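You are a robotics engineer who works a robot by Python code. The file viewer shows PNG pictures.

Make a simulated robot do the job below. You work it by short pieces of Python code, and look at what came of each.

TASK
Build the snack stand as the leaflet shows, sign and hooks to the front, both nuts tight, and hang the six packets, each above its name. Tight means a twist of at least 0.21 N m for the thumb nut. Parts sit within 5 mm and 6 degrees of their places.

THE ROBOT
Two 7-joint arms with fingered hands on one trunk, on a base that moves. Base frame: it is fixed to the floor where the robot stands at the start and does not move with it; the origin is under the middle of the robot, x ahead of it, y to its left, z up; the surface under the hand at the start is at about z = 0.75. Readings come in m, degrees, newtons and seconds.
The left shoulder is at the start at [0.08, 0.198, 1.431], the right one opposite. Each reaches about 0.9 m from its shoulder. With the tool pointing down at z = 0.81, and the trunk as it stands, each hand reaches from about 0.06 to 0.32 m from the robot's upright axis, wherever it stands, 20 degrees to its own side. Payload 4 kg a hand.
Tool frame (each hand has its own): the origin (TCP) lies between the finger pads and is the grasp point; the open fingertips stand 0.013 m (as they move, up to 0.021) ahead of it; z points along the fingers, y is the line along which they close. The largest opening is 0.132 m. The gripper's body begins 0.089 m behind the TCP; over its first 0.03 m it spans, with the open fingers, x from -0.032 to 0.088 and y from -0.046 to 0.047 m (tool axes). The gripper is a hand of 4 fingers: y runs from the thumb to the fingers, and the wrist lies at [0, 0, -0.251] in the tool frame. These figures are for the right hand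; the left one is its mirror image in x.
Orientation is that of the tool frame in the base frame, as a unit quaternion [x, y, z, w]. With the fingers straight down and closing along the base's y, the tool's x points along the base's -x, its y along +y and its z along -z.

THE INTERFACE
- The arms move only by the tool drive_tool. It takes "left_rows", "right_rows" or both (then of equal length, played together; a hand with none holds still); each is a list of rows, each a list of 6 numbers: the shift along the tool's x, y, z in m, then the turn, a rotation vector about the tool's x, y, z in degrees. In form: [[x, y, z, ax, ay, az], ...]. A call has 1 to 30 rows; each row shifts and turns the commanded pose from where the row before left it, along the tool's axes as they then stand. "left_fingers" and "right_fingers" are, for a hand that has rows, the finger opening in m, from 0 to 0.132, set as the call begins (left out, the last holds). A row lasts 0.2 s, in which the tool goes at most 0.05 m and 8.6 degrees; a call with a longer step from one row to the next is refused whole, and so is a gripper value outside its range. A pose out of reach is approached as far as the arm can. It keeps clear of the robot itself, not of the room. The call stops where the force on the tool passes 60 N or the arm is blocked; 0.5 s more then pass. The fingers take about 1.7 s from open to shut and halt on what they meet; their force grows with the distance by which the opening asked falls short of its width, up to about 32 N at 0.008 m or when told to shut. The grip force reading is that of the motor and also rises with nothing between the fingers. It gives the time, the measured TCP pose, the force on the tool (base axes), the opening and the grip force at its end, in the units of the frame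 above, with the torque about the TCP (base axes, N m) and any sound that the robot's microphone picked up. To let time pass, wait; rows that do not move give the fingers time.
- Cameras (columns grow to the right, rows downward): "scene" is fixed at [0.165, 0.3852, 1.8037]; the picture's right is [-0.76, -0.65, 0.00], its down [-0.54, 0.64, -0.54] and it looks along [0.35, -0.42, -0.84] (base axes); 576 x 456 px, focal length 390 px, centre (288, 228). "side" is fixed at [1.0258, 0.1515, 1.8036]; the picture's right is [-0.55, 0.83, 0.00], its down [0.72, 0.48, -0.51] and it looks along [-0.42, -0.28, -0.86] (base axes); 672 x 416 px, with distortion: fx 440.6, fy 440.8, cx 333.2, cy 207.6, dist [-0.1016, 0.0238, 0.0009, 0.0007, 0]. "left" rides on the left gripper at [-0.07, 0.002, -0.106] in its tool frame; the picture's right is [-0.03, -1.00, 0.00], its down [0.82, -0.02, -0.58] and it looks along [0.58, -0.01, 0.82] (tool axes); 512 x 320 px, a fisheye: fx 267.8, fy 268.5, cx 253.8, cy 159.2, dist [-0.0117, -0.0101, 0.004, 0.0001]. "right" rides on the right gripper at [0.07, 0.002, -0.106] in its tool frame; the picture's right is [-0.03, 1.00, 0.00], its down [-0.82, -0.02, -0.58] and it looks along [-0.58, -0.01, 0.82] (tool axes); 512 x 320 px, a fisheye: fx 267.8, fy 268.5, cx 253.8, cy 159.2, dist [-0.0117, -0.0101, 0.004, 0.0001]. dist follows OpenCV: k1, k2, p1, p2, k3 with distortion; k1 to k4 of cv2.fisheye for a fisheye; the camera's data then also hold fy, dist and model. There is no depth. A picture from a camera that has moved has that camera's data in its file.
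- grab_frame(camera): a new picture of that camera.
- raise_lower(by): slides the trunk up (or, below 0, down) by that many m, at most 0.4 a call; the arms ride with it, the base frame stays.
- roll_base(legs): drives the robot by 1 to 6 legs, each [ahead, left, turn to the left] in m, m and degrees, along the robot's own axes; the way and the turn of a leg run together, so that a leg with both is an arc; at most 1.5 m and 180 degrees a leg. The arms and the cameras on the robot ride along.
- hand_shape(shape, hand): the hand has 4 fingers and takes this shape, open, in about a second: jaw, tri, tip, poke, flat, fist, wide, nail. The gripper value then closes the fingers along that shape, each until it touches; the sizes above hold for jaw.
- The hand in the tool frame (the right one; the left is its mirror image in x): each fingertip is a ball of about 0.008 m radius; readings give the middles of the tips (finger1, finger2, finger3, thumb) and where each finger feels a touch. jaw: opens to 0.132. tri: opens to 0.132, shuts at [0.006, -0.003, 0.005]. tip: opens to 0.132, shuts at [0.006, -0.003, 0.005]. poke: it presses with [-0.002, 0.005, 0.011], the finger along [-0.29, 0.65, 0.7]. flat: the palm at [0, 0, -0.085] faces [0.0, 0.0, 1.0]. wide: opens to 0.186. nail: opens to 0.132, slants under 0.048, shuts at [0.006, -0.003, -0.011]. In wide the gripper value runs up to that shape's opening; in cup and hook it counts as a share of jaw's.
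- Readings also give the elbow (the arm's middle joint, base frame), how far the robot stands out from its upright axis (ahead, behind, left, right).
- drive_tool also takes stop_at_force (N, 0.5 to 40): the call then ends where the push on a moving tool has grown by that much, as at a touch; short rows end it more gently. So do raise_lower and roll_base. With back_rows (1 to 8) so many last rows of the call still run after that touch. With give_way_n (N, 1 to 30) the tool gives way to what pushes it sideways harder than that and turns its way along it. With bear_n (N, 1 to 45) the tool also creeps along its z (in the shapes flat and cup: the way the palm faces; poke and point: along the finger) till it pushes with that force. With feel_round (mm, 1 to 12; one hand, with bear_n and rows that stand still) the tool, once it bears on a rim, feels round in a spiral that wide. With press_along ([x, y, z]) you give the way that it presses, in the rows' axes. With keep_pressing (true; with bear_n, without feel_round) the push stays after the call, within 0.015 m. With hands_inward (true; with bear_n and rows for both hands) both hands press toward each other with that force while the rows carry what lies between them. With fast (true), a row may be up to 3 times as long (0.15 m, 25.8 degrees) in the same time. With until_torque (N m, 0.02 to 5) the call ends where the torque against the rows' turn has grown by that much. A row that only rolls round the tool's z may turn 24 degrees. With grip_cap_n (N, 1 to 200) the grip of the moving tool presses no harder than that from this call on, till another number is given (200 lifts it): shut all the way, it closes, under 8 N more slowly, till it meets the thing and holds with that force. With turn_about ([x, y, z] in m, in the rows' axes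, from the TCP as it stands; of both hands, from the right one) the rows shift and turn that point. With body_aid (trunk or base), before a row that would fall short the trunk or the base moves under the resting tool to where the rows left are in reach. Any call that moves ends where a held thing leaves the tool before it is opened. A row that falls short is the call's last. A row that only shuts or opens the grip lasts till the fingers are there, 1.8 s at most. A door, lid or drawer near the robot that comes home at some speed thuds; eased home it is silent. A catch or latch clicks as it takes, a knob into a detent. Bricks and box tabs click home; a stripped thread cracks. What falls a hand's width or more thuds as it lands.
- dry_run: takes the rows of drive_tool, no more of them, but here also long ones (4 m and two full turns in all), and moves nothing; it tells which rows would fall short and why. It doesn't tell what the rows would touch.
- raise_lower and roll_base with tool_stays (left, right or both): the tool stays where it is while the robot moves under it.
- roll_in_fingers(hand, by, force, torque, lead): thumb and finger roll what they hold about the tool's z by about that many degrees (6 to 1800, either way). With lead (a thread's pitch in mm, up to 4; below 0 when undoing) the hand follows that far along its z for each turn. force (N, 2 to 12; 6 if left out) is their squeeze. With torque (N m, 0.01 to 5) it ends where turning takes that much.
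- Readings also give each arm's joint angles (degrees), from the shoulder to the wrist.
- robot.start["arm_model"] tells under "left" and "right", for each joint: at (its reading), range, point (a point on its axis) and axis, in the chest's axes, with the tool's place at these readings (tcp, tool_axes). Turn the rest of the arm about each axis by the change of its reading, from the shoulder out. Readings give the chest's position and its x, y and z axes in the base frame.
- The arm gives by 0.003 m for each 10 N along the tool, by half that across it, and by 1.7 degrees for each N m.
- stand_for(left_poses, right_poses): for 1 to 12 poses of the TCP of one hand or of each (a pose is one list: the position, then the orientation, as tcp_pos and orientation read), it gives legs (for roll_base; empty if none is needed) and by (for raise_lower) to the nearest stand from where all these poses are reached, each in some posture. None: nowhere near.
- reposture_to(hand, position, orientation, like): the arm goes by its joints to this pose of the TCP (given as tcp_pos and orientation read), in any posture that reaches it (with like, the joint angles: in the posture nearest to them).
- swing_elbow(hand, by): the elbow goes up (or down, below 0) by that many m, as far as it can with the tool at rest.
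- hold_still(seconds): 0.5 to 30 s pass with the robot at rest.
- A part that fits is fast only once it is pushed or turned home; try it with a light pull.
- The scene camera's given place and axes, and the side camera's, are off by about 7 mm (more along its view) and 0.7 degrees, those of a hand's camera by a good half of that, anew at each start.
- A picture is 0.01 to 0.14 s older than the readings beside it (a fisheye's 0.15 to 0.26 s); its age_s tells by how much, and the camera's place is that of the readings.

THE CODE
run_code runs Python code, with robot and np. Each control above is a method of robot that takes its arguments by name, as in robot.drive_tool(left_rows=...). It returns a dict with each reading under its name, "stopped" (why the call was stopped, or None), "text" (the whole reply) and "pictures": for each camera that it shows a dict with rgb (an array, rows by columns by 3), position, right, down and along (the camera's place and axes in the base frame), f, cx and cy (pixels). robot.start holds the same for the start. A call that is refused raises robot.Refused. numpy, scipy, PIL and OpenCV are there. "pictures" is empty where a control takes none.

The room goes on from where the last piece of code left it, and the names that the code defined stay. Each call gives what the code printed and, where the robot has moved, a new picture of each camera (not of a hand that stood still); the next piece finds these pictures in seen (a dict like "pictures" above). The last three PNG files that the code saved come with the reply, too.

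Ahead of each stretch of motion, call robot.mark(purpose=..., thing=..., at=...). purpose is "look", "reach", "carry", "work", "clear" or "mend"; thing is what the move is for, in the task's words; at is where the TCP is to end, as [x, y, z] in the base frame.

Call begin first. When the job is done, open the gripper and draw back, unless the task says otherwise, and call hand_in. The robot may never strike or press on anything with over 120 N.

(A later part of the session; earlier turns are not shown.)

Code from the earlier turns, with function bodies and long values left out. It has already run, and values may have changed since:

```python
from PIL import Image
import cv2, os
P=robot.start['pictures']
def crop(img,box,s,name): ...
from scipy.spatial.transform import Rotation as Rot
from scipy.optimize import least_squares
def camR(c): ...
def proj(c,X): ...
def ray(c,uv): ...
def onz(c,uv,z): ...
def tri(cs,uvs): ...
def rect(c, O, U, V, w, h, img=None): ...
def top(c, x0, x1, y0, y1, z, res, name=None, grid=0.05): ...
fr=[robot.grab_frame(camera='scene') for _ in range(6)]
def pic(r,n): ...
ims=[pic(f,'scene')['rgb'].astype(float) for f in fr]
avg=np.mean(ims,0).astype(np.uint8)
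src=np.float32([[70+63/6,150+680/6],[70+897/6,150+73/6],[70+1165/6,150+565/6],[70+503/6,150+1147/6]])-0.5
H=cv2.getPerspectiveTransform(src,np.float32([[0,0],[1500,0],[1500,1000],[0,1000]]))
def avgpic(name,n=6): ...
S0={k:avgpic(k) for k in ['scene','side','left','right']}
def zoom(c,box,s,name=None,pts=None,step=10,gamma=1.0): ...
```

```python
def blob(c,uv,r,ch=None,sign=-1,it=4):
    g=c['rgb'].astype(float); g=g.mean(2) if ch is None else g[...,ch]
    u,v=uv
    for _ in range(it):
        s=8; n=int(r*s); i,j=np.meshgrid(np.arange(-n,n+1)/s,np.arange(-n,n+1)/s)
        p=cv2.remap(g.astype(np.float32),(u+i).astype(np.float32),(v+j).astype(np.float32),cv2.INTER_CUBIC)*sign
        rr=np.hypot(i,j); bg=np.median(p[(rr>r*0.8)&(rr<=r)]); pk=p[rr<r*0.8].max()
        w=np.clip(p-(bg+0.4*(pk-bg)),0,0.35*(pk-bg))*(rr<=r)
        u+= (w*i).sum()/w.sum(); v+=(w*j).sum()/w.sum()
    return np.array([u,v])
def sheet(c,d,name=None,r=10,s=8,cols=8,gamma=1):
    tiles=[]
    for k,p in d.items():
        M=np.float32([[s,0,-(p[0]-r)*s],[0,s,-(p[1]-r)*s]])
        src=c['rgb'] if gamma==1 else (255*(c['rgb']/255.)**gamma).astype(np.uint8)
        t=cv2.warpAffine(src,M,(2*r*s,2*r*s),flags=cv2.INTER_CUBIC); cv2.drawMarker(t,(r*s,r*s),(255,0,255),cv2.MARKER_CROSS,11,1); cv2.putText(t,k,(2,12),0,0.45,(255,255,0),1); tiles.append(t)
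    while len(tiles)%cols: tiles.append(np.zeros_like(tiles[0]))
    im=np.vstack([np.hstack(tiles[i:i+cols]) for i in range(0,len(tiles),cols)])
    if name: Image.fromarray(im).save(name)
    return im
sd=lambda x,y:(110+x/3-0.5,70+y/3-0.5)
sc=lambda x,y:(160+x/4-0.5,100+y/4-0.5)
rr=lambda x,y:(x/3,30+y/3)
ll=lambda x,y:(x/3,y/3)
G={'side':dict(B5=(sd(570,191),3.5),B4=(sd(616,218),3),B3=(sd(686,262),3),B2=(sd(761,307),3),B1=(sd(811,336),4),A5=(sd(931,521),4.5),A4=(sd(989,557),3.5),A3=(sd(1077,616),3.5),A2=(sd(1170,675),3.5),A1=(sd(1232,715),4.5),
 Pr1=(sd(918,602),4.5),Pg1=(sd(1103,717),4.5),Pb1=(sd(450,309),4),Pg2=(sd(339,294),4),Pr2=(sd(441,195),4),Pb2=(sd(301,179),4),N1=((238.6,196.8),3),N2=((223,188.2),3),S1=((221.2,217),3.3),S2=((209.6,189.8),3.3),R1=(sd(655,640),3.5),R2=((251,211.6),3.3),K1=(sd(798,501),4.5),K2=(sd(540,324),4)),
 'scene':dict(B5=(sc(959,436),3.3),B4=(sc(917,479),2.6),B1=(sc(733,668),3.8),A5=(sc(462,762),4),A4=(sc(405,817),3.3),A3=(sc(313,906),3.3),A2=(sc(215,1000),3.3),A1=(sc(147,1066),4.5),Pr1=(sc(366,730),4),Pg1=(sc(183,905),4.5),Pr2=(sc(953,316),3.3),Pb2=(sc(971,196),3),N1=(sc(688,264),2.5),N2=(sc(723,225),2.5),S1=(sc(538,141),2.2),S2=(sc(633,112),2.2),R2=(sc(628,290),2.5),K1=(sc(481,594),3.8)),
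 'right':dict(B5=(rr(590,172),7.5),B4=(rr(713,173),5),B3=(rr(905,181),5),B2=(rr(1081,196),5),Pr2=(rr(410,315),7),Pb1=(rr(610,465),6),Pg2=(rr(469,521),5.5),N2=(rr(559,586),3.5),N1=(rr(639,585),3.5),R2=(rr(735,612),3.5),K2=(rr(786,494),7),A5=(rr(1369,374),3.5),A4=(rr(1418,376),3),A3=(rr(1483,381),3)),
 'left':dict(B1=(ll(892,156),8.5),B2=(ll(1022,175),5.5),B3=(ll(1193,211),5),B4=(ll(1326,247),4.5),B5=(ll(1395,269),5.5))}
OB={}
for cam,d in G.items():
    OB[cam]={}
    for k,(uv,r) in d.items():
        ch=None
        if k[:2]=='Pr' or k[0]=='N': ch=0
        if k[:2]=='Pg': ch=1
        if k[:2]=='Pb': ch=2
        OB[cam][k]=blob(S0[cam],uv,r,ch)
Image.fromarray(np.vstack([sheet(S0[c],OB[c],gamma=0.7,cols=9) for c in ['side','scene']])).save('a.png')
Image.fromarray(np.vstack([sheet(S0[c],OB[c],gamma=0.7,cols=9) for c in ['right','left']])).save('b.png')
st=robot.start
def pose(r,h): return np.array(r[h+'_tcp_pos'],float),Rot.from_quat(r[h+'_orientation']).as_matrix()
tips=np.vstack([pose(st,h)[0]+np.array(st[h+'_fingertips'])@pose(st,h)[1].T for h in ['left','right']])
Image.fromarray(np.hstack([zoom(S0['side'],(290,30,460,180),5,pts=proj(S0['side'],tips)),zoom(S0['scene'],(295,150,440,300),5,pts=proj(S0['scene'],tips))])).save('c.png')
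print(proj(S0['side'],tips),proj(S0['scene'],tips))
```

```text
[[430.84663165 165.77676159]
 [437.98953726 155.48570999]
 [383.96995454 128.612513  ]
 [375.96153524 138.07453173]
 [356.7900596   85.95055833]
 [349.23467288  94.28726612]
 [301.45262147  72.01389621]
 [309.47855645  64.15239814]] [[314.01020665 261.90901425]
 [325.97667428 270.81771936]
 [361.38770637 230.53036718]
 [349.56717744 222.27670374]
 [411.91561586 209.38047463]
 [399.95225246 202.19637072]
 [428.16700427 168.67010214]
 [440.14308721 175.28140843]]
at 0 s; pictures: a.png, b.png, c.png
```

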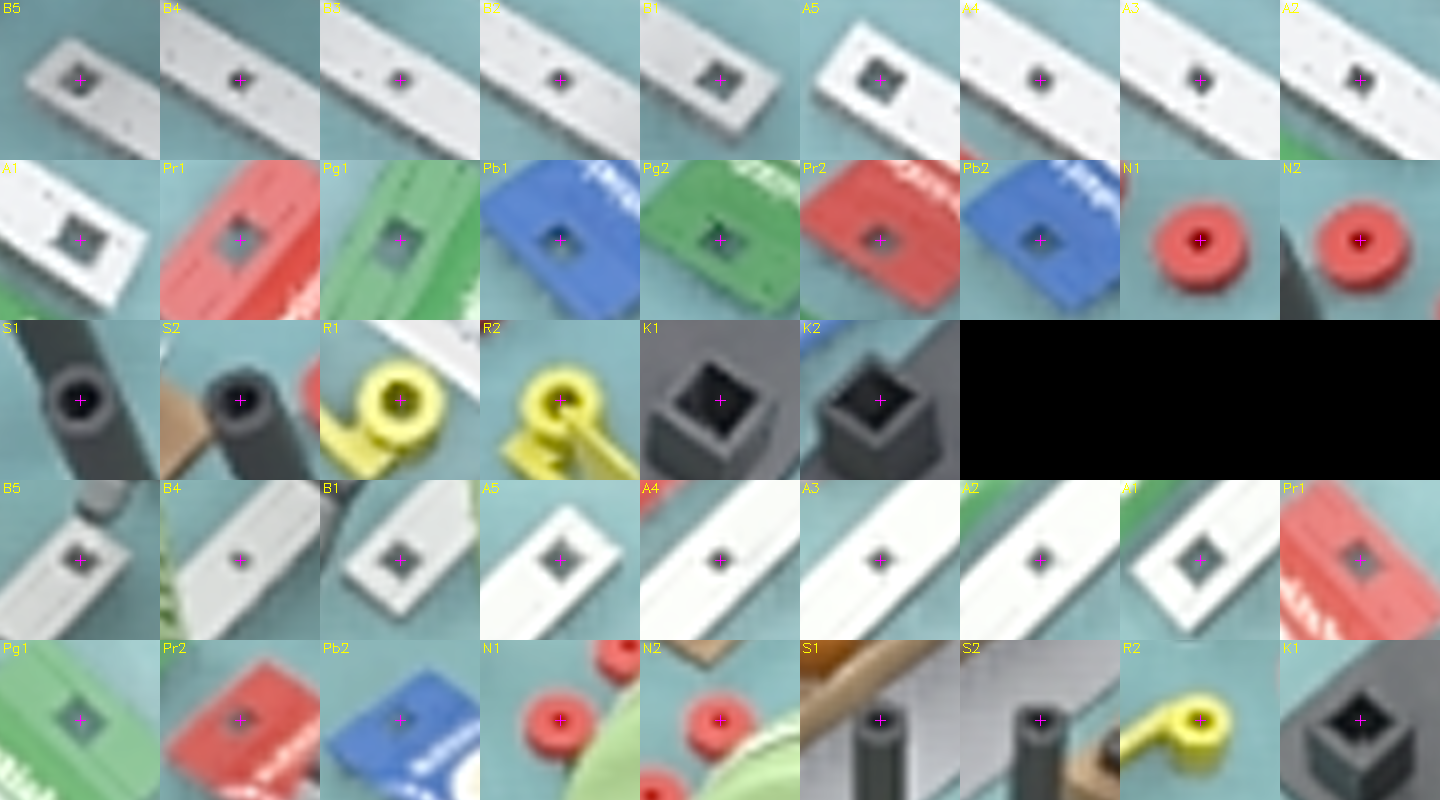

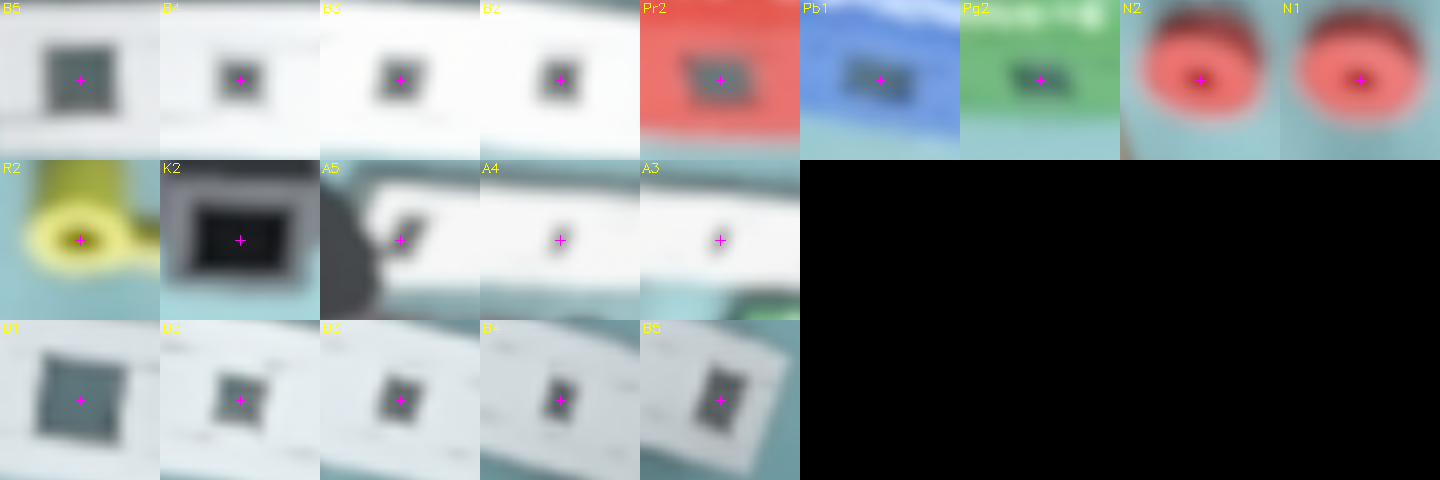

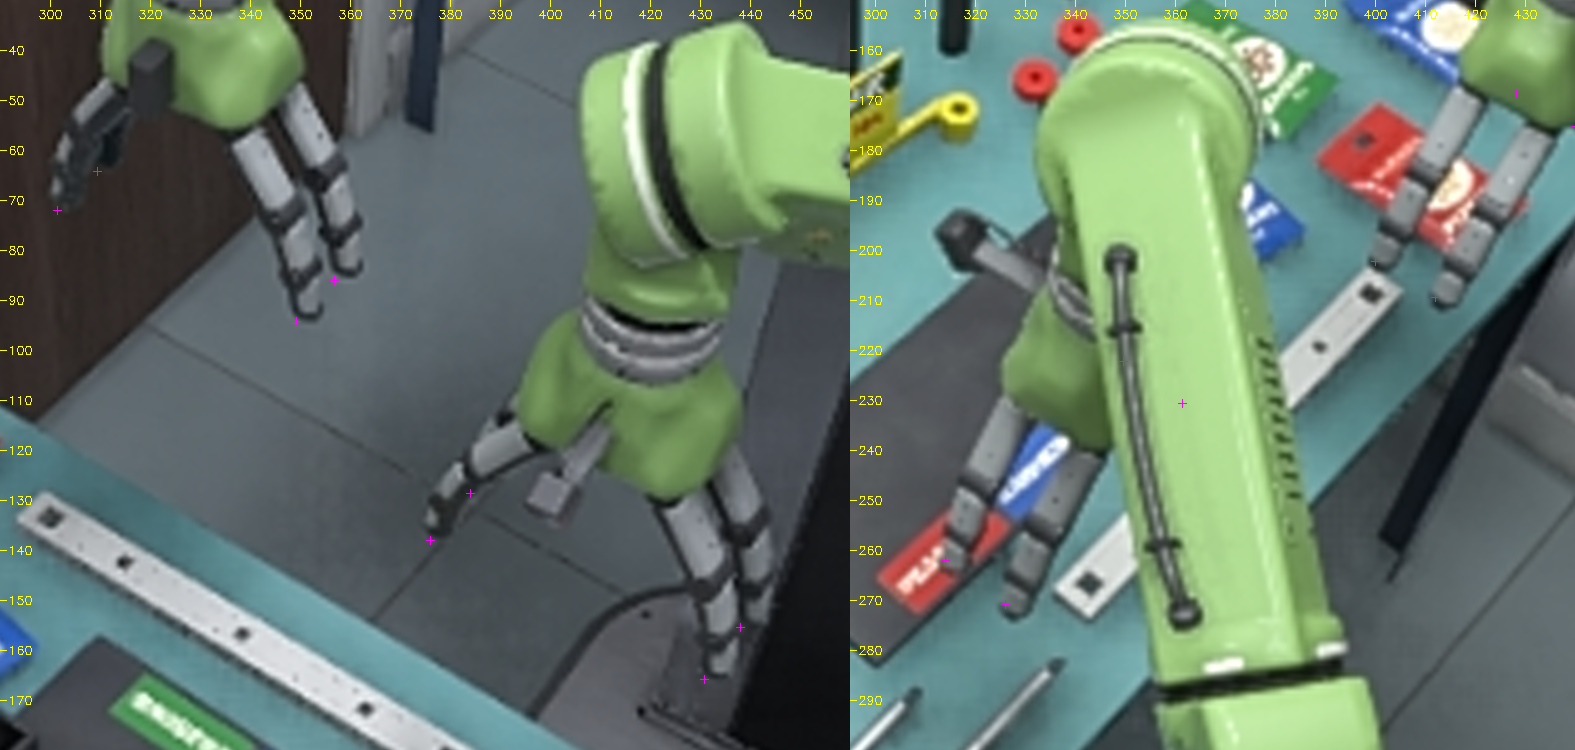

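```python
del OB['right']['A5']
CAL={k:np.zeros(6) for k in ['scene','side','left','right']}  # shift and turn in the camera's own axes
def fix(c,name,cal=None):
    d=(CAL if cal is None else cal)[name]; R=camR(c)
    U,_,Vt=np.linalg.svd(R); R=U@Vt
    o=dict(c); o['position']=c['position']+d[:3]@R
    R2=Rot.from_rotvec(d[3:]).as_matrix()@R
    o['right'],o['down'],o['along']=R2; return o
VIEWS=[dict(name=n,c=S0[n],ob=OB[n],known=[]) for n in OB]
# fingertips seen by the fixed cameras (ball middles)
VIEWS[0]['known']=[(tips[0],(434,162.3),1.2),(tips[4],(359.3,82),1.2),(tips[5],(351.3,90.7),1.2),(tips[3],(378,134.5),1.5)]
VIEWS[1]['known']=[(tips[0],(316,261.5),1.2),(tips[1],(328,270.5),1.2),(tips[4],(414,208.5),1.2),(tips[5],(402,201),1.2)]
PT={}
def BA(views,extra=None,verbose=True):
    names=list(CAL); keys=sorted({k for v in views for k in v['ob']})
    keys=[k for k in keys if sum(k in v['ob'] for v in views)>=2]
    X0=[PT[k] if k in PT else tri([fix(v['c'],v['name']) for v in views if k in v['ob']],[v['ob'][k] for v in views if k in v['ob']])[0] for k in keys]
    nv=len(views)
    x0=np.concatenate([CAL[n] for n in names]+[np.zeros(6*nv)]+X0)
    def unpack(x):
        cal={n:x[6*i:6*i+6] for i,n in enumerate(names)}; dv=x[24:24+6*nv].reshape(nv,6); X=dict(zip(keys,x[24+6*nv:].reshape(-1,3))); return cal,dv,X
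    def res(x,rep=False):
        cal,dv,X=unpack(x); r=[]
        for n in names:
            s=(0.005,0.005,0.008,0.009,0.009,0.009) if n in('scene','side') else (0.003,0.003,0.004,0.005,0.005,0.005)
            r.append(cal[n]/s)
        for v,d in zip(views,dv):
            hand=v['name'] in('left','right')
            r.append(d/((0.0005,)*3+(0.0015,)*3 if hand else (1e-5,)*6))
            c=fix(v['c'],v['name'],{v['name']:cal[v['name']]+d}); ks=[k for k in v['ob'] if k in X]
            if ks:
                e=proj(c,[X[k] for k in ks])-np.array([v['ob'][k] for k in ks]); r.append(e.ravel()/0.3)
                if rep: print(v['name'],'rms %.2f'%np.sqrt((e**2).mean()),{k:np.round(q,1).tolist() for k,q in zip(ks,e) if np.abs(q).max()>0.7})
            c=fix(v['c'],v['name'],cal)
            for Xk,uv,s in v['known']:
                e=proj(c,Xk)[0]-uv; r.append(e/s)
                if rep: print('   known',np.round(e,1),end='')
            if rep and v['known']: print()
        if extra: r.append(np.array(extra(X)))
        return np.concatenate(r)
    o=least_squares(res,x0,loss='soft_l1',f_scale=2,x_scale=0.003)
    cal,dv,X=unpack(o.x); CAL.update(cal); PT.update(X)
    if verbose:
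        res(o.x,True)
        for n in names: print(n,np.round(cal[n][:3]*1000,1),np.round(np.degrees(cal[n][3:]),2))
    return o
def extra(X):
    r=[]; z=[X[k][2] for k in X if k[0] in 'AB' and len(k)==2]; r+=list((np.array(z)-np.mean(z))/0.0003)
    z=[X[k][2] for k in X if k[0]=='P' and len(k)==3]; r+=list((np.array(z)-np.mean(z))/0.001)
    for a,b in [('N1','N2'),('S1','S2'),('K1','K2')]:
        if a in X and b in X: r.append((X[a][2]-X[b][2])/0.0003)
    return r
BA(VIEWS,extra)
for k,v in PT.items(): print(k,np.round(v,4))
def ballpts(c,X,r=0.008,n=24):
    d=X-c['position']; d/=np.linalg.norm(d); a=np.cross(d,[0.3,0.5,0.8]); a/=np.linalg.norm(a); b=np.cross(d,a)
    t=np.linspace(0,2*np.pi,n,endpoint=False); return proj(c,X+r*(np.outer(np.cos(t),a)+np.outer(np.sin(t),b)))
ims=[]
for h,tp in [('left',tips[:4]),('right',tips[4:])]:
    c=fix(S0[h],h); pts=np.vstack([ballpts(c,X) for X in tp])
    ims.append(np.hstack([zoom(c,(70,80,160,190),7,pts=pts,gamma=0.6),zoom(c,(345,80,435,190),7,pts=pts,gamma=0.6)]))
Image.fromarray(ims[0]).save('a.png');Image.fromarray(ims[1]).save('b.png')
```

```text
side rms 0.12 {}
   known [-0.5  0. ]   known [-0.1  0.1]   known [ 0.3 -0.2]   known [ 0.4 -0. ]
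scene rms 0.08 {}
   known [-0.1 -0.6]   known [-0.1 -0.7]   known [-0.2 -0.7]   known [-0.2 -0.3]
right rms 0.08 {}
left rms 0.03 {}
scene [-1.3 -2.7  1.4] [ 0.29  0.17 -0.25]
side [-2.1  0.8  2.4] [0.4  0.18 0.07]
left [ 3.7 -0.7 -4. ] [-0.07 -0.25 -0.09]
right [ 1.3  1.6 -0.7] [ 0.25 -0.11  0.05]
A1 [0.5102 0.3528 0.7621]
A2 [0.507  0.296  0.7621]
A3 [0.5016 0.2082 0.7621]
A4 [0.4963 0.1203 0.7621]
A5 [0.493  0.0634 0.7621]
B1 [ 0.3874 -0.1233  0.7621]
B2 [ 0.384  -0.1802  0.7621]
B3 [ 0.3788 -0.2681  0.7621]
B4 [ 0.3734 -0.3561  0.7621]
B5 [ 0.3701 -0.413   0.7621]
K1 [ 0.559  -0.0354  0.8005]
K2 [ 0.5341 -0.3245  0.8005]
N1 [ 0.6485 -0.4213  0.7661]
N2 [ 0.6512 -0.4769  0.7661]
Pb1 [ 0.548  -0.4262  0.7605]
Pb2 [ 0.5049 -0.6592  0.7603]
Pg1 [0.5688 0.2637 0.7607]
Pg2 [ 0.5964 -0.5283  0.76  ]
Pr1 [0.5641 0.0887 0.7601]
Pr2 [ 0.4429 -0.5235  0.76  ]
R2 [ 0.6688 -0.3595  0.7724]
S1 [ 0.762  -0.3464  0.8982]
S2 [ 0.721  -0.4208  0.8982]
at 0 s; pictures: a.png, b.png
```

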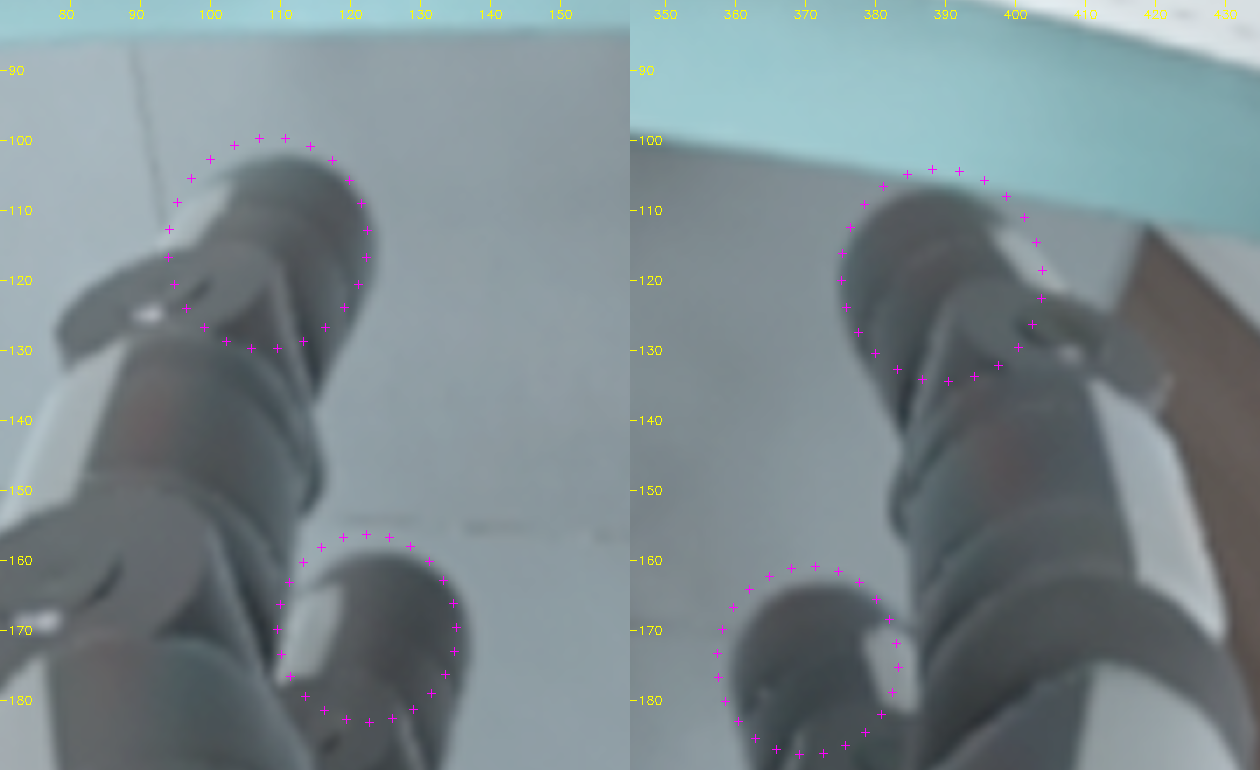

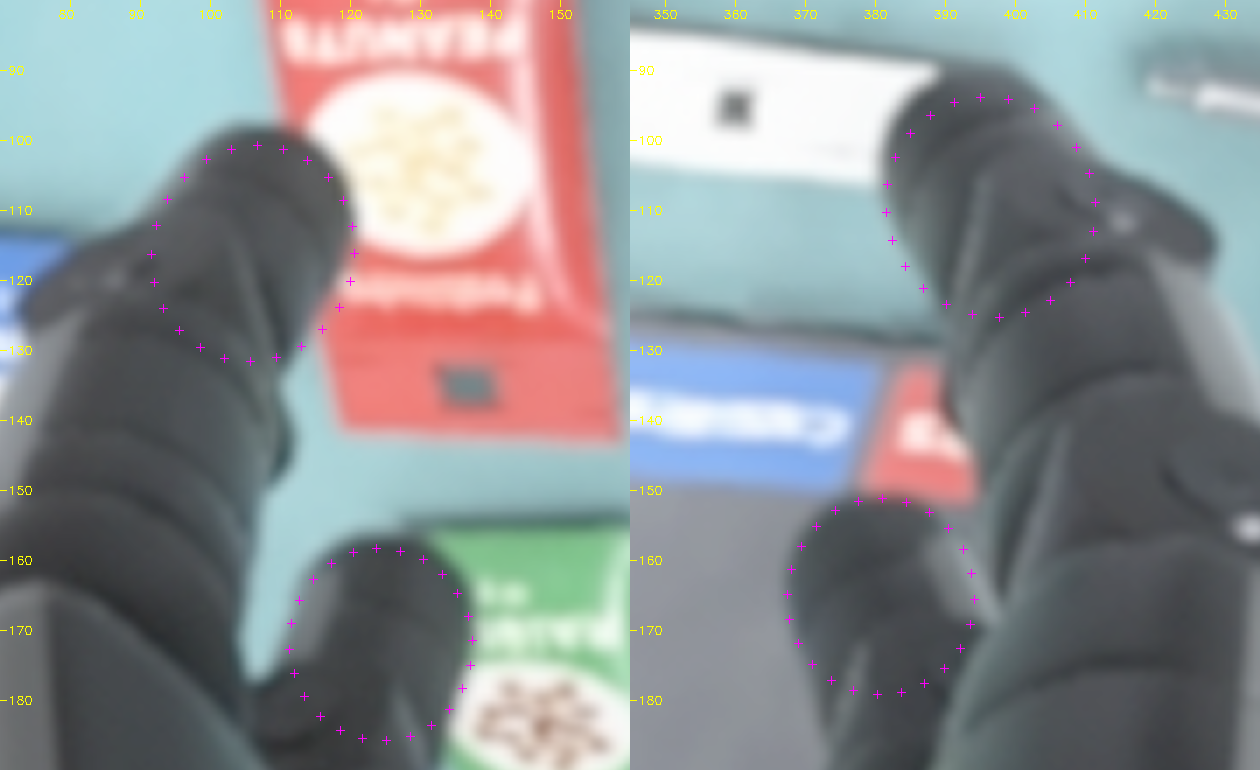

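```python
for v,tp in [(VIEWS[3],tips[:4]),(VIEWS[2],tips[4:])]:
    c=fix(v['c'],v['name']); uv=proj(c,tp); v['known']=[]
    for X,p in zip(tp,uv):
        key=(p[0]>250,p[1]>140)
        off={'left':{(0,0):(1,2.5),(0,1):(1.7,2.4),(1,0):(0,2.6),(1,1):(1.5,2.5)},'right':{(0,0):(0,-2.6),(0,1):(0,-2.3),(1,0):(-.5,-4),(1,1):(0,-.8)}}[v['name']][key]
        v['known'].append((X,p+off,0.9))
BA(VIEWS,extra)
for k,v in PT.items(): print(k,np.round(v,4))
C0={k:fix(S0[k],k) for k in S0}
zb=PT['A1'][2]
ims=[top(C0[k],0.33,0.62,-0.1,0.42,0.772,0.0004,grid=0.02) for k in ['side','scene','left']]
for i,n in enumerate('abc'): Image.fromarray(ims[i]).save(n+'.png')
```

```text
side rms 0.12 {}
   known [-0.5 -0.2]   known [ 0. -0.]   known [ 0.4 -0.4]   known [ 0.5 -0.2]
scene rms 0.08 {}
   known [ 0.2 -0.4]   known [ 0.2 -0.6]   known [ 0.  -0.6]   known [-0.  -0.2]
right rms 0.08 {}
   known [0.2 1.4]   known [-0.1 -1.5]   known [-0.3  0. ]   known [-0.1  0.1]
left rms 0.04 {}
   known [0.2 0.2]   known [-0.4 -0. ]   known [-0.9 -0.4]   known [ 0.7 -0. ]
scene [-1.2 -2.5  0.4] [ 0.26  0.22 -0.28]
side [-2.   0.7  0.7] [0.45 0.21 0.05]
left [ 2.9 -2.1 -4.5] [-0.05 -0.3  -0.15]
right [ 1.5  3.1 -0.6] [ 0.19 -0.07  0.05]
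A1 [0.5113 0.3535 0.762 ]
A2 [0.5081 0.2966 0.762 ]
A3 [0.5027 0.2087 0.762 ]
A4 [0.4974 0.1207 0.762 ]
A5 [0.4941 0.0638 0.762 ]
B1 [ 0.3885 -0.123   0.762 ]
B2 [ 0.3851 -0.1799  0.762 ]
B3 [ 0.3799 -0.268   0.762 ]
B4 [ 0.3744 -0.3561  0.762 ]
B5 [ 0.3711 -0.4131  0.762 ]
K1 [ 0.5601 -0.0351  0.8006]
K2 [ 0.5352 -0.3245  0.8005]
N1 [ 0.6497 -0.4215  0.7661]
N2 [ 0.6524 -0.4771  0.7661]
Pb1 [ 0.5491 -0.4263  0.7605]
Pb2 [ 0.506  -0.6595  0.7602]
Pg1 [0.57   0.2643 0.7607]
Pg2 [ 0.5976 -0.5285  0.76  ]
Pr1 [0.5653 0.0891 0.7601]
Pr2 [ 0.4439 -0.5238  0.76  ]
R2 [ 0.6701 -0.3595  0.7723]
S1 [ 0.7632 -0.3465  0.8985]
S2 [ 0.7221 -0.4209  0.8986]
at 0 s; pictures: a.png, b.png, c.png
```

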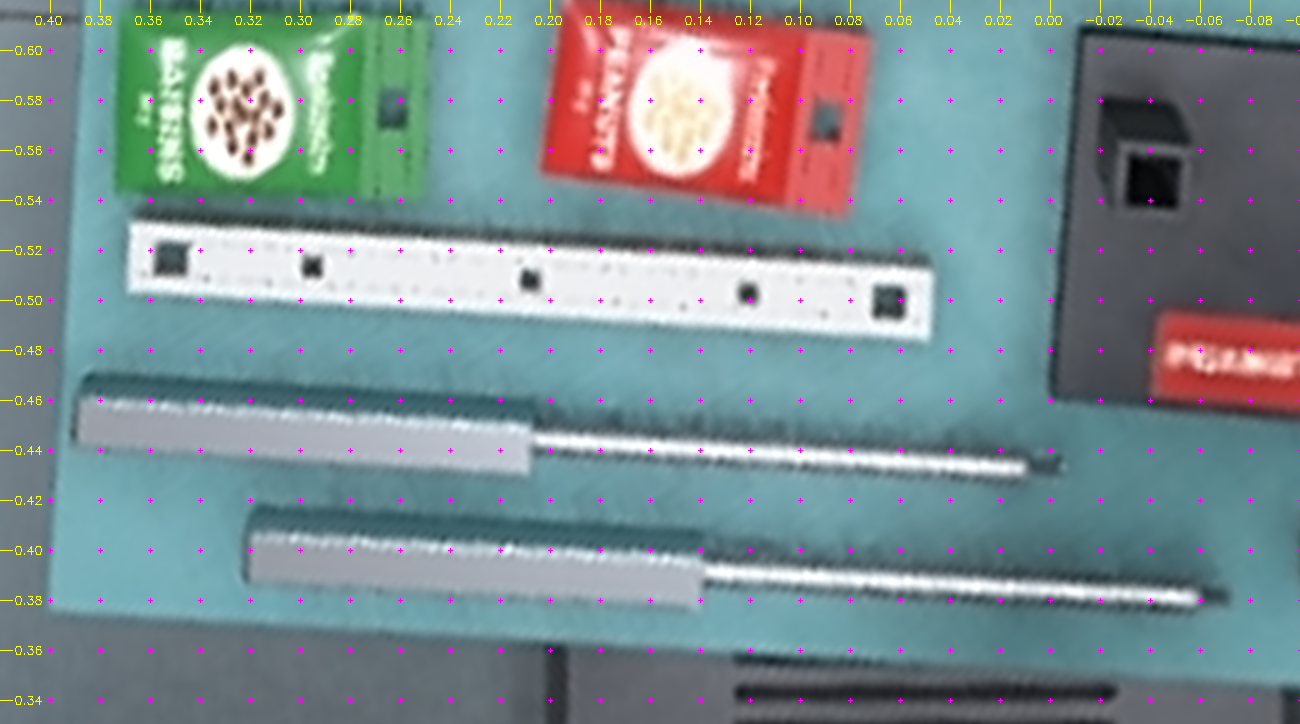

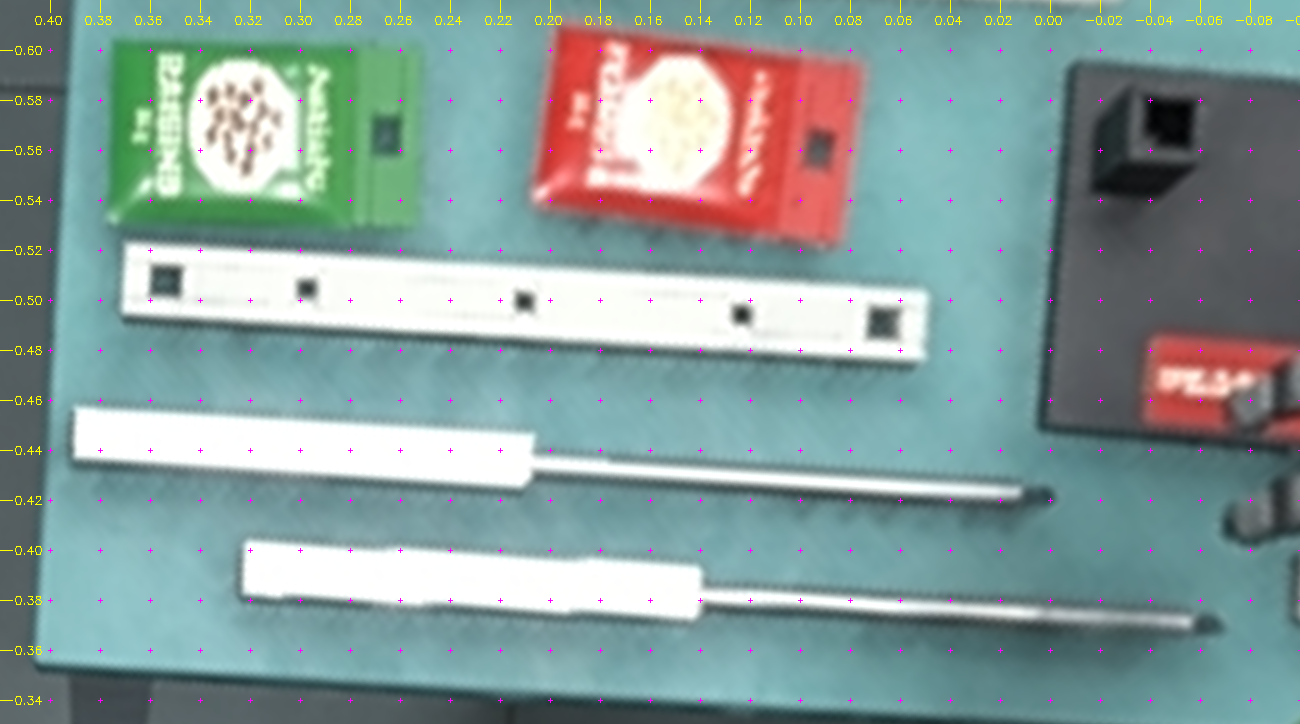

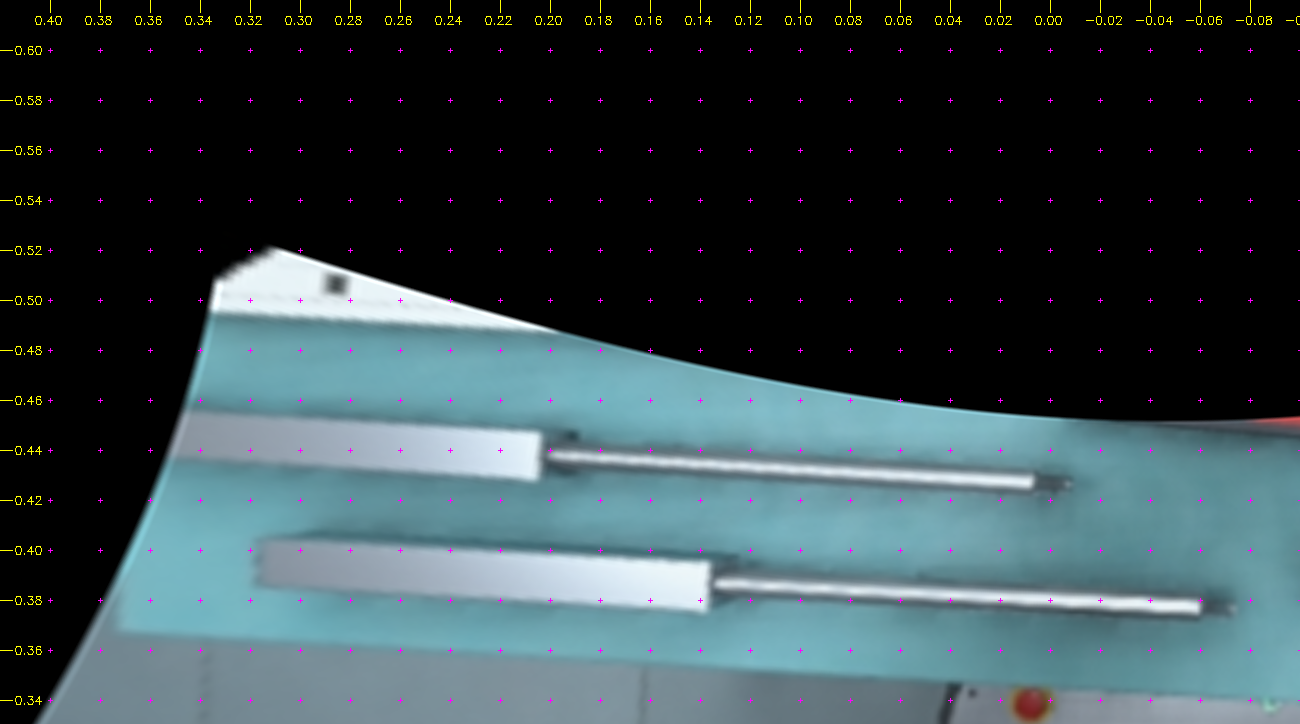

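```python
AM=robot.start['arm_model']
def rodr(a,t):
    K=np.array([[0,-a[2],a[1]],[a[2],0,-a[0]],[-a[1],a[0],0]]); return np.eye(3)+np.sin(t)*K+(1-np.cos(t))*K@K
for h in AM:
    m=AM[h]; m['A']=np.array(m['axis'])/np.linalg.norm(m['axis'],axis=1,keepdims=True); m['P']=np.array(m['point']); m['lo'],m['hi']=np.array(m['range']).T
    U,_,Vt=np.linalg.svd(np.array(m['tool_axes']).T); m['R0']=U@Vt
def fk(h,q,ch=(np.zeros(3),np.eye(3))):
    m=AM[h]; R=ch[1].copy(); t=ch[0].copy(); ps=[]; ax=[]
    for i in range(7):
        ps.append(R@m['P'][i]+t); ax.append(R@m['A'][i])
        Ri=rodr(m['A'][i],np.radians(q[i]-m['at'][i])); t=t+R@(m['P'][i]-Ri@m['P'][i]); R=R@Ri
    return R@np.array(m['tcp'])+t,R@m['R0'],np.array(ps),np.array(ax)
def chest(bx,by,hd,dz): return np.array([bx,by,1.431+dz]),Rot.from_euler('z',hd,degrees=True).as_matrix()
def ik(h,p,R,q0,ch,n=60):
    m=AM[h]; q=np.array(q0,float)
    for _ in range(n):
        t,Rt,ps,ax=fk(h,q,ch); e=np.r_[p-t,0.25*Rot.from_matrix(R@Rt.T).as_rotvec()]
        if np.linalg.norm(e)<2e-4: break
        J=np.vstack([np.cross(ax,t-ps).T,0.25*ax.T]); free=np.ones(7,bool)
        for _ in range(3):
            Jf=J*free; dq=np.degrees(Jf.T@np.linalg.solve(Jf@Jf.T+1e-4*np.eye(6),e)); dq*=min(1,15/max(np.abs(dq).max(),1e-9))
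            bad=((q+dq<m['lo'])|(q+dq>m['hi']))&free&((q<=m['lo']+1e-6)|(q>=m['hi']-1e-6))
            if not bad.any(): break
            free&=~bad
        q=np.clip(q+dq,m['lo'],m['hi'])
    t,Rt,ps,ax=fk(h,q,ch); err=np.linalg.norm(np.r_[p-t,0.25*Rot.from_matrix(R@Rt.T).as_rotvec()])
    return q,err
def TR(z,x):
    z=np.array(z,float); z/=np.linalg.norm(z); x=np.array(x,float); x=x-z*(x@z); x/=np.linalg.norm(x); return np.array([x,np.cross(z,x),z]).T
def Rz(a): return Rot.from_euler('z',a,degrees=True).as_matrix()
def Rax(v,a): v=np.array(v,float); return Rot.from_rotvec(v/np.linalg.norm(v)*np.radians(a)).as_matrix()
def interp(p0,R0,wps,dp=0.04,da=8.0):
    out=[]
    for w in wps:
        p1,R1=np.array(w[0],float),w[1]; d=w[2] if len(w)>2 else dp
        rv=Rot.from_matrix(R0.T@R1).as_rotvec(); n=max(1,int(np.ceil(max(np.linalg.norm(p1-p0)/d,np.degrees(np.linalg.norm(rv))/da)-1e-6)))
        for k in range(1,n+1): out.append((p0+(p1-p0)*k/n,R0@Rot.from_rotvec(rv*k/n).as_matrix()))
        p0,R0=p1,R1
    return out
def torows(p0,R0,poses):
    rows=[]
    for p,R in poses:
        rows.append([float(v) for v in np.r_[R0.T@(p-p0),np.degrees(Rot.from_matrix(R0.T@R).as_rotvec())]]); p0,R0=p,R
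    return rows
def sim(h,q,ch,wps,show=True):
    p0,R0,_,_=fk(h,q,ch); Q=[]
    for w in wps:
        worst=0
        for p,R in interp(p0,R0,[w]):
            q,e=ik(h,p,R,q,ch); worst=max(worst,e); Q.append(q)
        p0,R0=np.array(w[0],float),w[1]
        if show: print(np.round(w[0],3),np.round(q).astype(int),'err %.3f'%worst,'elbow',np.round(fk(h,q,ch)[2][3],2))
    return Q
Z=np.array([0,0,1.]); 
ub=PT['K1']-PT['K2']; ub[2]=0; ub/=np.linalg.norm(ub); fb=np.cross(ub,Z)
up=np.array([0.0585,1,0]); up/=np.linalg.norm(up)
qL=st['left_joint angles']; qR=st['right_joint angles']
for stand in [(0,0,0,-0.2),(0.1,-0.1,0,-0.15)]:
  for sgn in(-1,):
    print(stand,sgn)
    Rg=TR(-Z,sgn*up); Ri=TR(-ub,-sgn*Z)
    sim('left',qL,chest(*stand),[([0.387,0.18,0.85],Rg),([0.387,0.18,0.765],Rg),([0.387,0.18,0.9],Rg),([0.52,-0.2,1.0],Ri),([0.535,-0.32,0.9],Ri),([0.55,-0.2,0.92],Ri),([0.44,0.25,0.85],Rg),([0.44,0.25,0.765],Rg),([0.56,-0.03,0.98],Ri),([0.56,-0.03,0.9],Ri)])
p0,R0=pose(st,'left')
r=robot.dry_run(left_rows=torows(p0,R0,[(np.array([0.387,0.18,0.85]),Rg),(np.array([0.387,0.18,0.765]),Rg)])); print(r)
```

```text
(0, 0, 0, -0.2) -1
[0.387 0.18  0.85 ] [ -3 -40  77  81 106 164 -74] err 0.000 elbow [0.1  0.2  0.99]
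[0.387 0.18  0.765] [ -3 -26  44  94 120 148 -60] err 0.000 elbow [0.09 0.2  0.93]
[0.387 0.18  0.9  ] [ -3 -49  95  73 106 164 -74] err 0.006 elbow [0.1  0.2  1.03]
[ 0.52 -0.2   1.  ] [-20  52 -21 115 164 164 -22] err 0.208 elbow [0.31 0.11 1.  ]
[ 0.535 -0.32   0.9  ] [-53  31 -21 114 164  69  58] err 0.228 elbow [0.17 0.08 0.93]
[ 0.55 -0.2   0.92] [ -17   77  -26    2  129 -101  172] err 0.022 elbow [0.38 0.11 1.11]
[0.44 0.25 0.85] [  19   87  -26    2   43 -104  172] err 0.201 elbow [0.39 0.31 1.17]
[0.44  0.25  0.765] [ 17  79 -26   2  37 -92 172] err 0.190 elbow [0.39 0.29 1.13]
[ 0.56 -0.03  0.98] [   0   78  -26    2  130 -120  172] err 0.160 elbow [0.4  0.2  1.12]
[ 0.56 -0.03  0.9 ] [   2   73  -26    2  127 -118  172] err 0.066 elbow [0.39 0.21 1.09]
(0.1, -0.1, 0, -0.15) -1
[0.387 0.18  0.85 ] [ 21 -44  49 112 110 160 -95] err 0.000 elbow [0.12 0.07 1.  ]
[0.387 0.18  0.765] [ 21 -30  19 117 129 136 -76] err 0.000 elbow [0.11 0.07 0.96]
[0.387 0.18  0.9  ] [ 21 -58  74 102 106 164 -99] err 0.000 elbow [0.12 0.08 1.04]
[ 0.52 -0.2   1.  ] [-15  22  -4 129 164 164 -21] err 0.186 elbow [0.33 0.06 0.98]
[ 0.535 -0.32   0.9  ] [-22  28  -4 107 164 164 -34] err 0.242 elbow [0.35 0.03 1.  ]
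[ 0.55 -0.2   0.92] [-10  24  -4 101 164 164 -49] err 0.228 elbow [0.34 0.07 0.98]
[0.44 0.25 0.85] [  30    8  -26  141  106  164 -108] err 0.156 elbow [0.18 0.1  0.94]
[0.44  0.25  0.765] [ 30   5 -21 126 123 144 -90] err 0.011 elbow [0.18 0.1  0.94]
[ 0.56 -0.03  0.98] [  3  39 -26 141 164 164 -40] err 0.269 elbow [0.35 0.11 0.99]
[ 0.56 -0.03  0.9 ] [  6  40 -26 131 164 164 -56] err 0.277 elbow [0.36 0.12 1.  ]
{'stopped': None, 'text': 'every row is in reach\nleft fingertips at the last pose, as now bent (base frame): [[0.313, 0.204, 0.761], [0.311, 0.168, 0.761], [0.459, 0.159, 0.761], [0.461, 0.195, 0.761]]', 'every row is in reach': '', 'left fingertips at the last pose, as now bent (base frame)': [[0.313, 0.204, 0.761], [0.311, 0.168, 0.761], [0.459, 0.159, 0.761], [0.461, 0.195, 0.761]], 'pictures': {}}
at 0 s; pictures: scene, side
```

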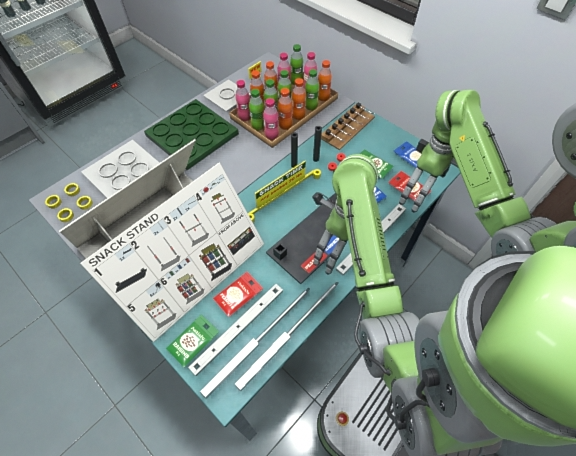

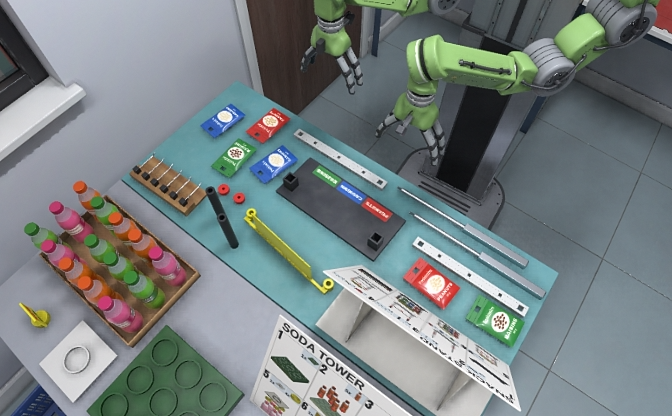

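```python
for stand in [(0,-0.18,0,-0.08)]:
  for sgn in(-1,1):
    print(stand,sgn)
    Rg=TR(-Z,sgn*up); Ri=TR(fb,-sgn*Z); Rm=Rot.from_matrix([Rg,Ri]).mean().as_matrix(); 
    for yaw in (25,45):
        print(' yaw',yaw)
        Rm2=Rz(yaw)@Rm
        q=np.array(qL,float); q[6]=-109.6 if sgn<0 else 60
        sim('left',q,chest(*stand),[([0.387,0.18,0.85],Rg),([0.387,0.18,0.765],Rg),([0.387,0.18,0.86],Rg),([0.44,0.0,0.95],Rm2),([0.535,-0.32,0.96],Ri),([0.535,-0.32,0.9],Ri),([0.45,-0.31,0.92],Ri),([0.42,0.0,0.92],Rm2),([0.44,0.25,0.85],Rg),([0.44,0.25,0.765],Rg),([0.44,0.25,0.86],Rg),([0.46,0.14,0.95],Rz(20)@Rm2),([0.53,-0.0,0.96],Rz(20)@Ri),([0.56,-0.035,0.96],Ri),([0.56,-0.035,0.9],Ri)])
```

```text
(0, -0.18, 0, -0.08) -1
 yaw 25
[0.387 0.18  0.85 ] [ 28 -13  30  91 126 140 -85] err 0.000 elbow [0.12 0.04 1.04]
[0.387 0.18  0.765] [ 28  -7  16  86 141 117 -70] err 0.000 elbow [0.11 0.04 1.02]
[0.387 0.18  0.86 ] [ 28 -13  30  93 124 143 -87] err 0.000 elbow [0.12 0.04 1.04]
[0.44 0.   0.95] [  0 -20 -13 146 164  77  36] err 0.007 elbow [-0.04  0.02  1.03]
[ 0.535 -0.32   0.96 ] [-57  16 -19  88  70  61 169] err 0.000 elbow [ 0.12 -0.05  1.02]
[ 0.535 -0.32   0.9  ] [-58  10  -5  73  69  63 172] err 0.024 elbow [ 0.12 -0.05  1.02]
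[ 0.45 -0.31  0.92] [-69   6 -12  85  63  76 171] err 0.016 elbow [ 0.09 -0.02  1.01]
[0.42 0.   0.92] [ -2 -26 -12 143 164  67  41] err 0.005 elbow [-0.07  0.02  1.05]
[0.44 0.25 0.85] [ 33  26 -19 102 126 140 -90] err 0.019 elbow [0.19 0.09 1.04]
[0.44  0.25  0.765] [ 33  26 -22  89 142 114 -74] err 0.000 elbow [0.18 0.08 1.04]
[0.44 0.25 0.86] [ 33  26 -19 103 124 143 -92] err 0.000 elbow [0.19 0.09 1.04]
[0.46 0.14 0.95] [ 21 -13 -13 141 163  80  34] err 0.005 elbow [ 0.01 -0.01  1.02]
[ 0.53 -0.    0.96] [-22 -13 -12 112  76  44 172] err 0.006 elbow [0.01 0.05 1.02]
[ 0.56  -0.035  0.96 ] [ -7  -8 -19 116  97   3 172] err 0.013 elbow [0.01 0.03 1.02]
[ 0.56  -0.035  0.9  ] [ -6  -7 -19 110  98   1 172] err 0.035 elbow [0.02 0.03 1.02]
 yaw 45
[0.387 0.18  0.85 ] [ 28 -13  30  91 126 140 -85] err 0.000 elbow [0.12 0.04 1.04]
[0.387 0.18  0.765] [ 28  -7  16  86 141 117 -70] err 0.000 elbow [0.11 0.04 1.02]
[0.387 0.18  0.86 ] [ 28 -13  30  93 124 143 -87] err 0.000 elbow [0.12 0.04 1.04]
[0.44 0.   0.95] [-20 -28   7 134 130  85  72] err 0.000 elbow [-0.02  0.05  1.03]
[ 0.535 -0.32   0.96 ] [-57  12  -9  83  70  61 169] err 0.000 elbow [ 0.12 -0.05  1.02]
[ 0.535 -0.32   0.9  ] [-58  18 -19  81  69  63 172] err 0.024 elbow [ 0.12 -0.05  1.02]
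[ 0.45 -0.31  0.92] [-69   6 -12  85  63  76 171] err 0.016 elbow [ 0.09 -0.02  1.01]
[0.42 0.   0.92] [-22 -29  -1 135 129  79  79] err 0.000 elbow [-0.04  0.07  1.04]
[0.44 0.25 0.85] [ 33  10  12  85 128 137 -88] err 0.000 elbow [0.19 0.09 1.04]
[0.44  0.25  0.765] [ 33  14   2  77 143 114 -73] err 0.000 elbow [0.18 0.08 1.04]
[0.44 0.25 0.86] [ 33  11  12  86 126 140 -90] err 0.000 elbow [0.19 0.09 1.05]
[0.46 0.14 0.95] [  4 -18   1 132 132  86  67] err 0.000 elbow [0.01 0.01 1.02]
[ 0.53 -0.    0.96] [-22 -13 -12 112  76  44 172] err 0.006 elbow [0.01 0.05 1.02]
[ 0.56  -0.035  0.96 ] [ -7  -8 -19 116  97   3 172] err 0.013 elbow [0.01 0.03 1.02]
[ 0.56  -0.035  0.9  ] [ -6  -7 -19 110  98   1 172] err 0.035 elbow [0.02 0.03 1.02]
(0, -0.18, 0, -0.08) 1
 yaw 25
[0.387 0.18  0.85 ] [ 28 -12  28  93 126 140  95] err 0.000 elbow [0.12 0.04 1.04]
[0.387 0.18  0.765] [ 28  -6  14  87 140 117 110] err 0.000 elbow [0.11 0.04 1.02]
[0.387 0.18  0.86 ] [ 28 -11  28  94 123 144  92] err 0.000 elbow [0.12 0.04 1.04]
[0.44 0.   0.95] [ 21  -8 -11 147 164 120 172] err 0.091 elbow [0.04 0.   1.01]
[ 0.535 -0.32   0.96 ] [-13  20 -26 147 164 117 172] err 0.375 elbow [0.15 0.   1.02]
[ 0.535 -0.32   0.9  ] [-15  23 -26 133 164 112 172] err 0.389 elbow [ 0.17 -0.01  1.03]
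[ 0.45 -0.31  0.92] [-10  17 -26 147 164 126 172] err 0.386 elbow [0.13 0.01 1.02]
[0.42 0.   0.92] [ 22 -11 -13 147 164 117 172] err 0.347 elbow [ 0.02 -0.01  1.02]
[0.44 0.25 0.85] [ 33  26 -19 102 126 140  90] err 0.063 elbow [0.19 0.09 1.04]
[0.44  0.25  0.765] [ 33  26 -21  89 142 114 106] err 0.000 elbow [0.18 0.08 1.04]
[0.44 0.25 0.86] [ 33  26 -19 103 124 143  88] err 0.000 elbow [0.19 0.09 1.04]
[0.46 0.14 0.95] [ 40   1 -16 145 164 121 172] err 0.097 elbow [0.07 0.02 1.01]
[ 0.53 -0.    0.96] [ 32   5 -10 147 164 135 172] err 0.310 elbow [0.11 0.04 1.01]
[ 0.56  -0.035  0.96 ] [ 21  17 -24 147 164 134 172] err 0.301 elbow [0.14 0.04 1.02]
[ 0.56  -0.035  0.9  ] [ 20  10 -11 135 164 130 172] err 0.301 elbow [0.14 0.04 1.02]
 yaw 45
[0.387 0.18  0.85 ] [ 28 -12  28  93 126 140  95] err 0.000 elbow [0.12 0.04 1.04]
[0.387 0.18  0.765] [ 28  -6  14  87 140 117 110] err 0.000 elbow [0.11 0.04 1.02]
[0.387 0.18  0.86 ] [ 28 -11  28  94 123 144  92] err 0.000 elbow [0.12 0.04 1.04]
[0.44 0.   0.95] [ 31 -13  -5 147 164 124 172] err 0.153 elbow [ 0.03 -0.01  1.02]
[ 0.535 -0.32   0.96 ] [-13  20 -26 147 164 117 172] err 0.375 elbow [0.15 0.   1.02]
[ 0.535 -0.32   0.9  ] [-15  23 -26 133 164 112 172] err 0.389 elbow [ 0.17 -0.01  1.03]
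[ 0.45 -0.31  0.92] [-10  17 -26 147 164 126 172] err 0.386 elbow [0.13 0.01 1.02]
[0.42 0.   0.92] [ 31 -16  -7 147 164 121 172] err 0.354 elbow [ 0.01 -0.02  1.02]
[0.44 0.25 0.85] [ 33  23 -14  99 126 140  90] err 0.121 elbow [0.19 0.09 1.04]
[0.44  0.25  0.765] [ 33  24 -18  87 142 114 106] err 0.000 elbow [0.18 0.08 1.03]
[0.44 0.25 0.86] [ 33  23 -14 101 123 143  87] err 0.000 elbow [0.19 0.09 1.04]
[0.46 0.14 0.95] [ 13  15 -21 147  93 164 172] err 0.129 elbow [0.14 0.03 1.02]
[ 0.53 -0.    0.96] [ 20  16 -21 147 126 164 172] err 0.324 elbow [0.14 0.04 1.02]
[ 0.56  -0.035  0.96 ] [ 16  22 -21 147 135 164 172] err 0.312 elbow [0.18 0.05 1.03]
[ 0.56  -0.035  0.9  ] [ 15  21 -21 147 133 164 172] err 0.319 elbow [0.17 0.04 1.03]
at 0 s; pictures: none, as the robot has not moved
```

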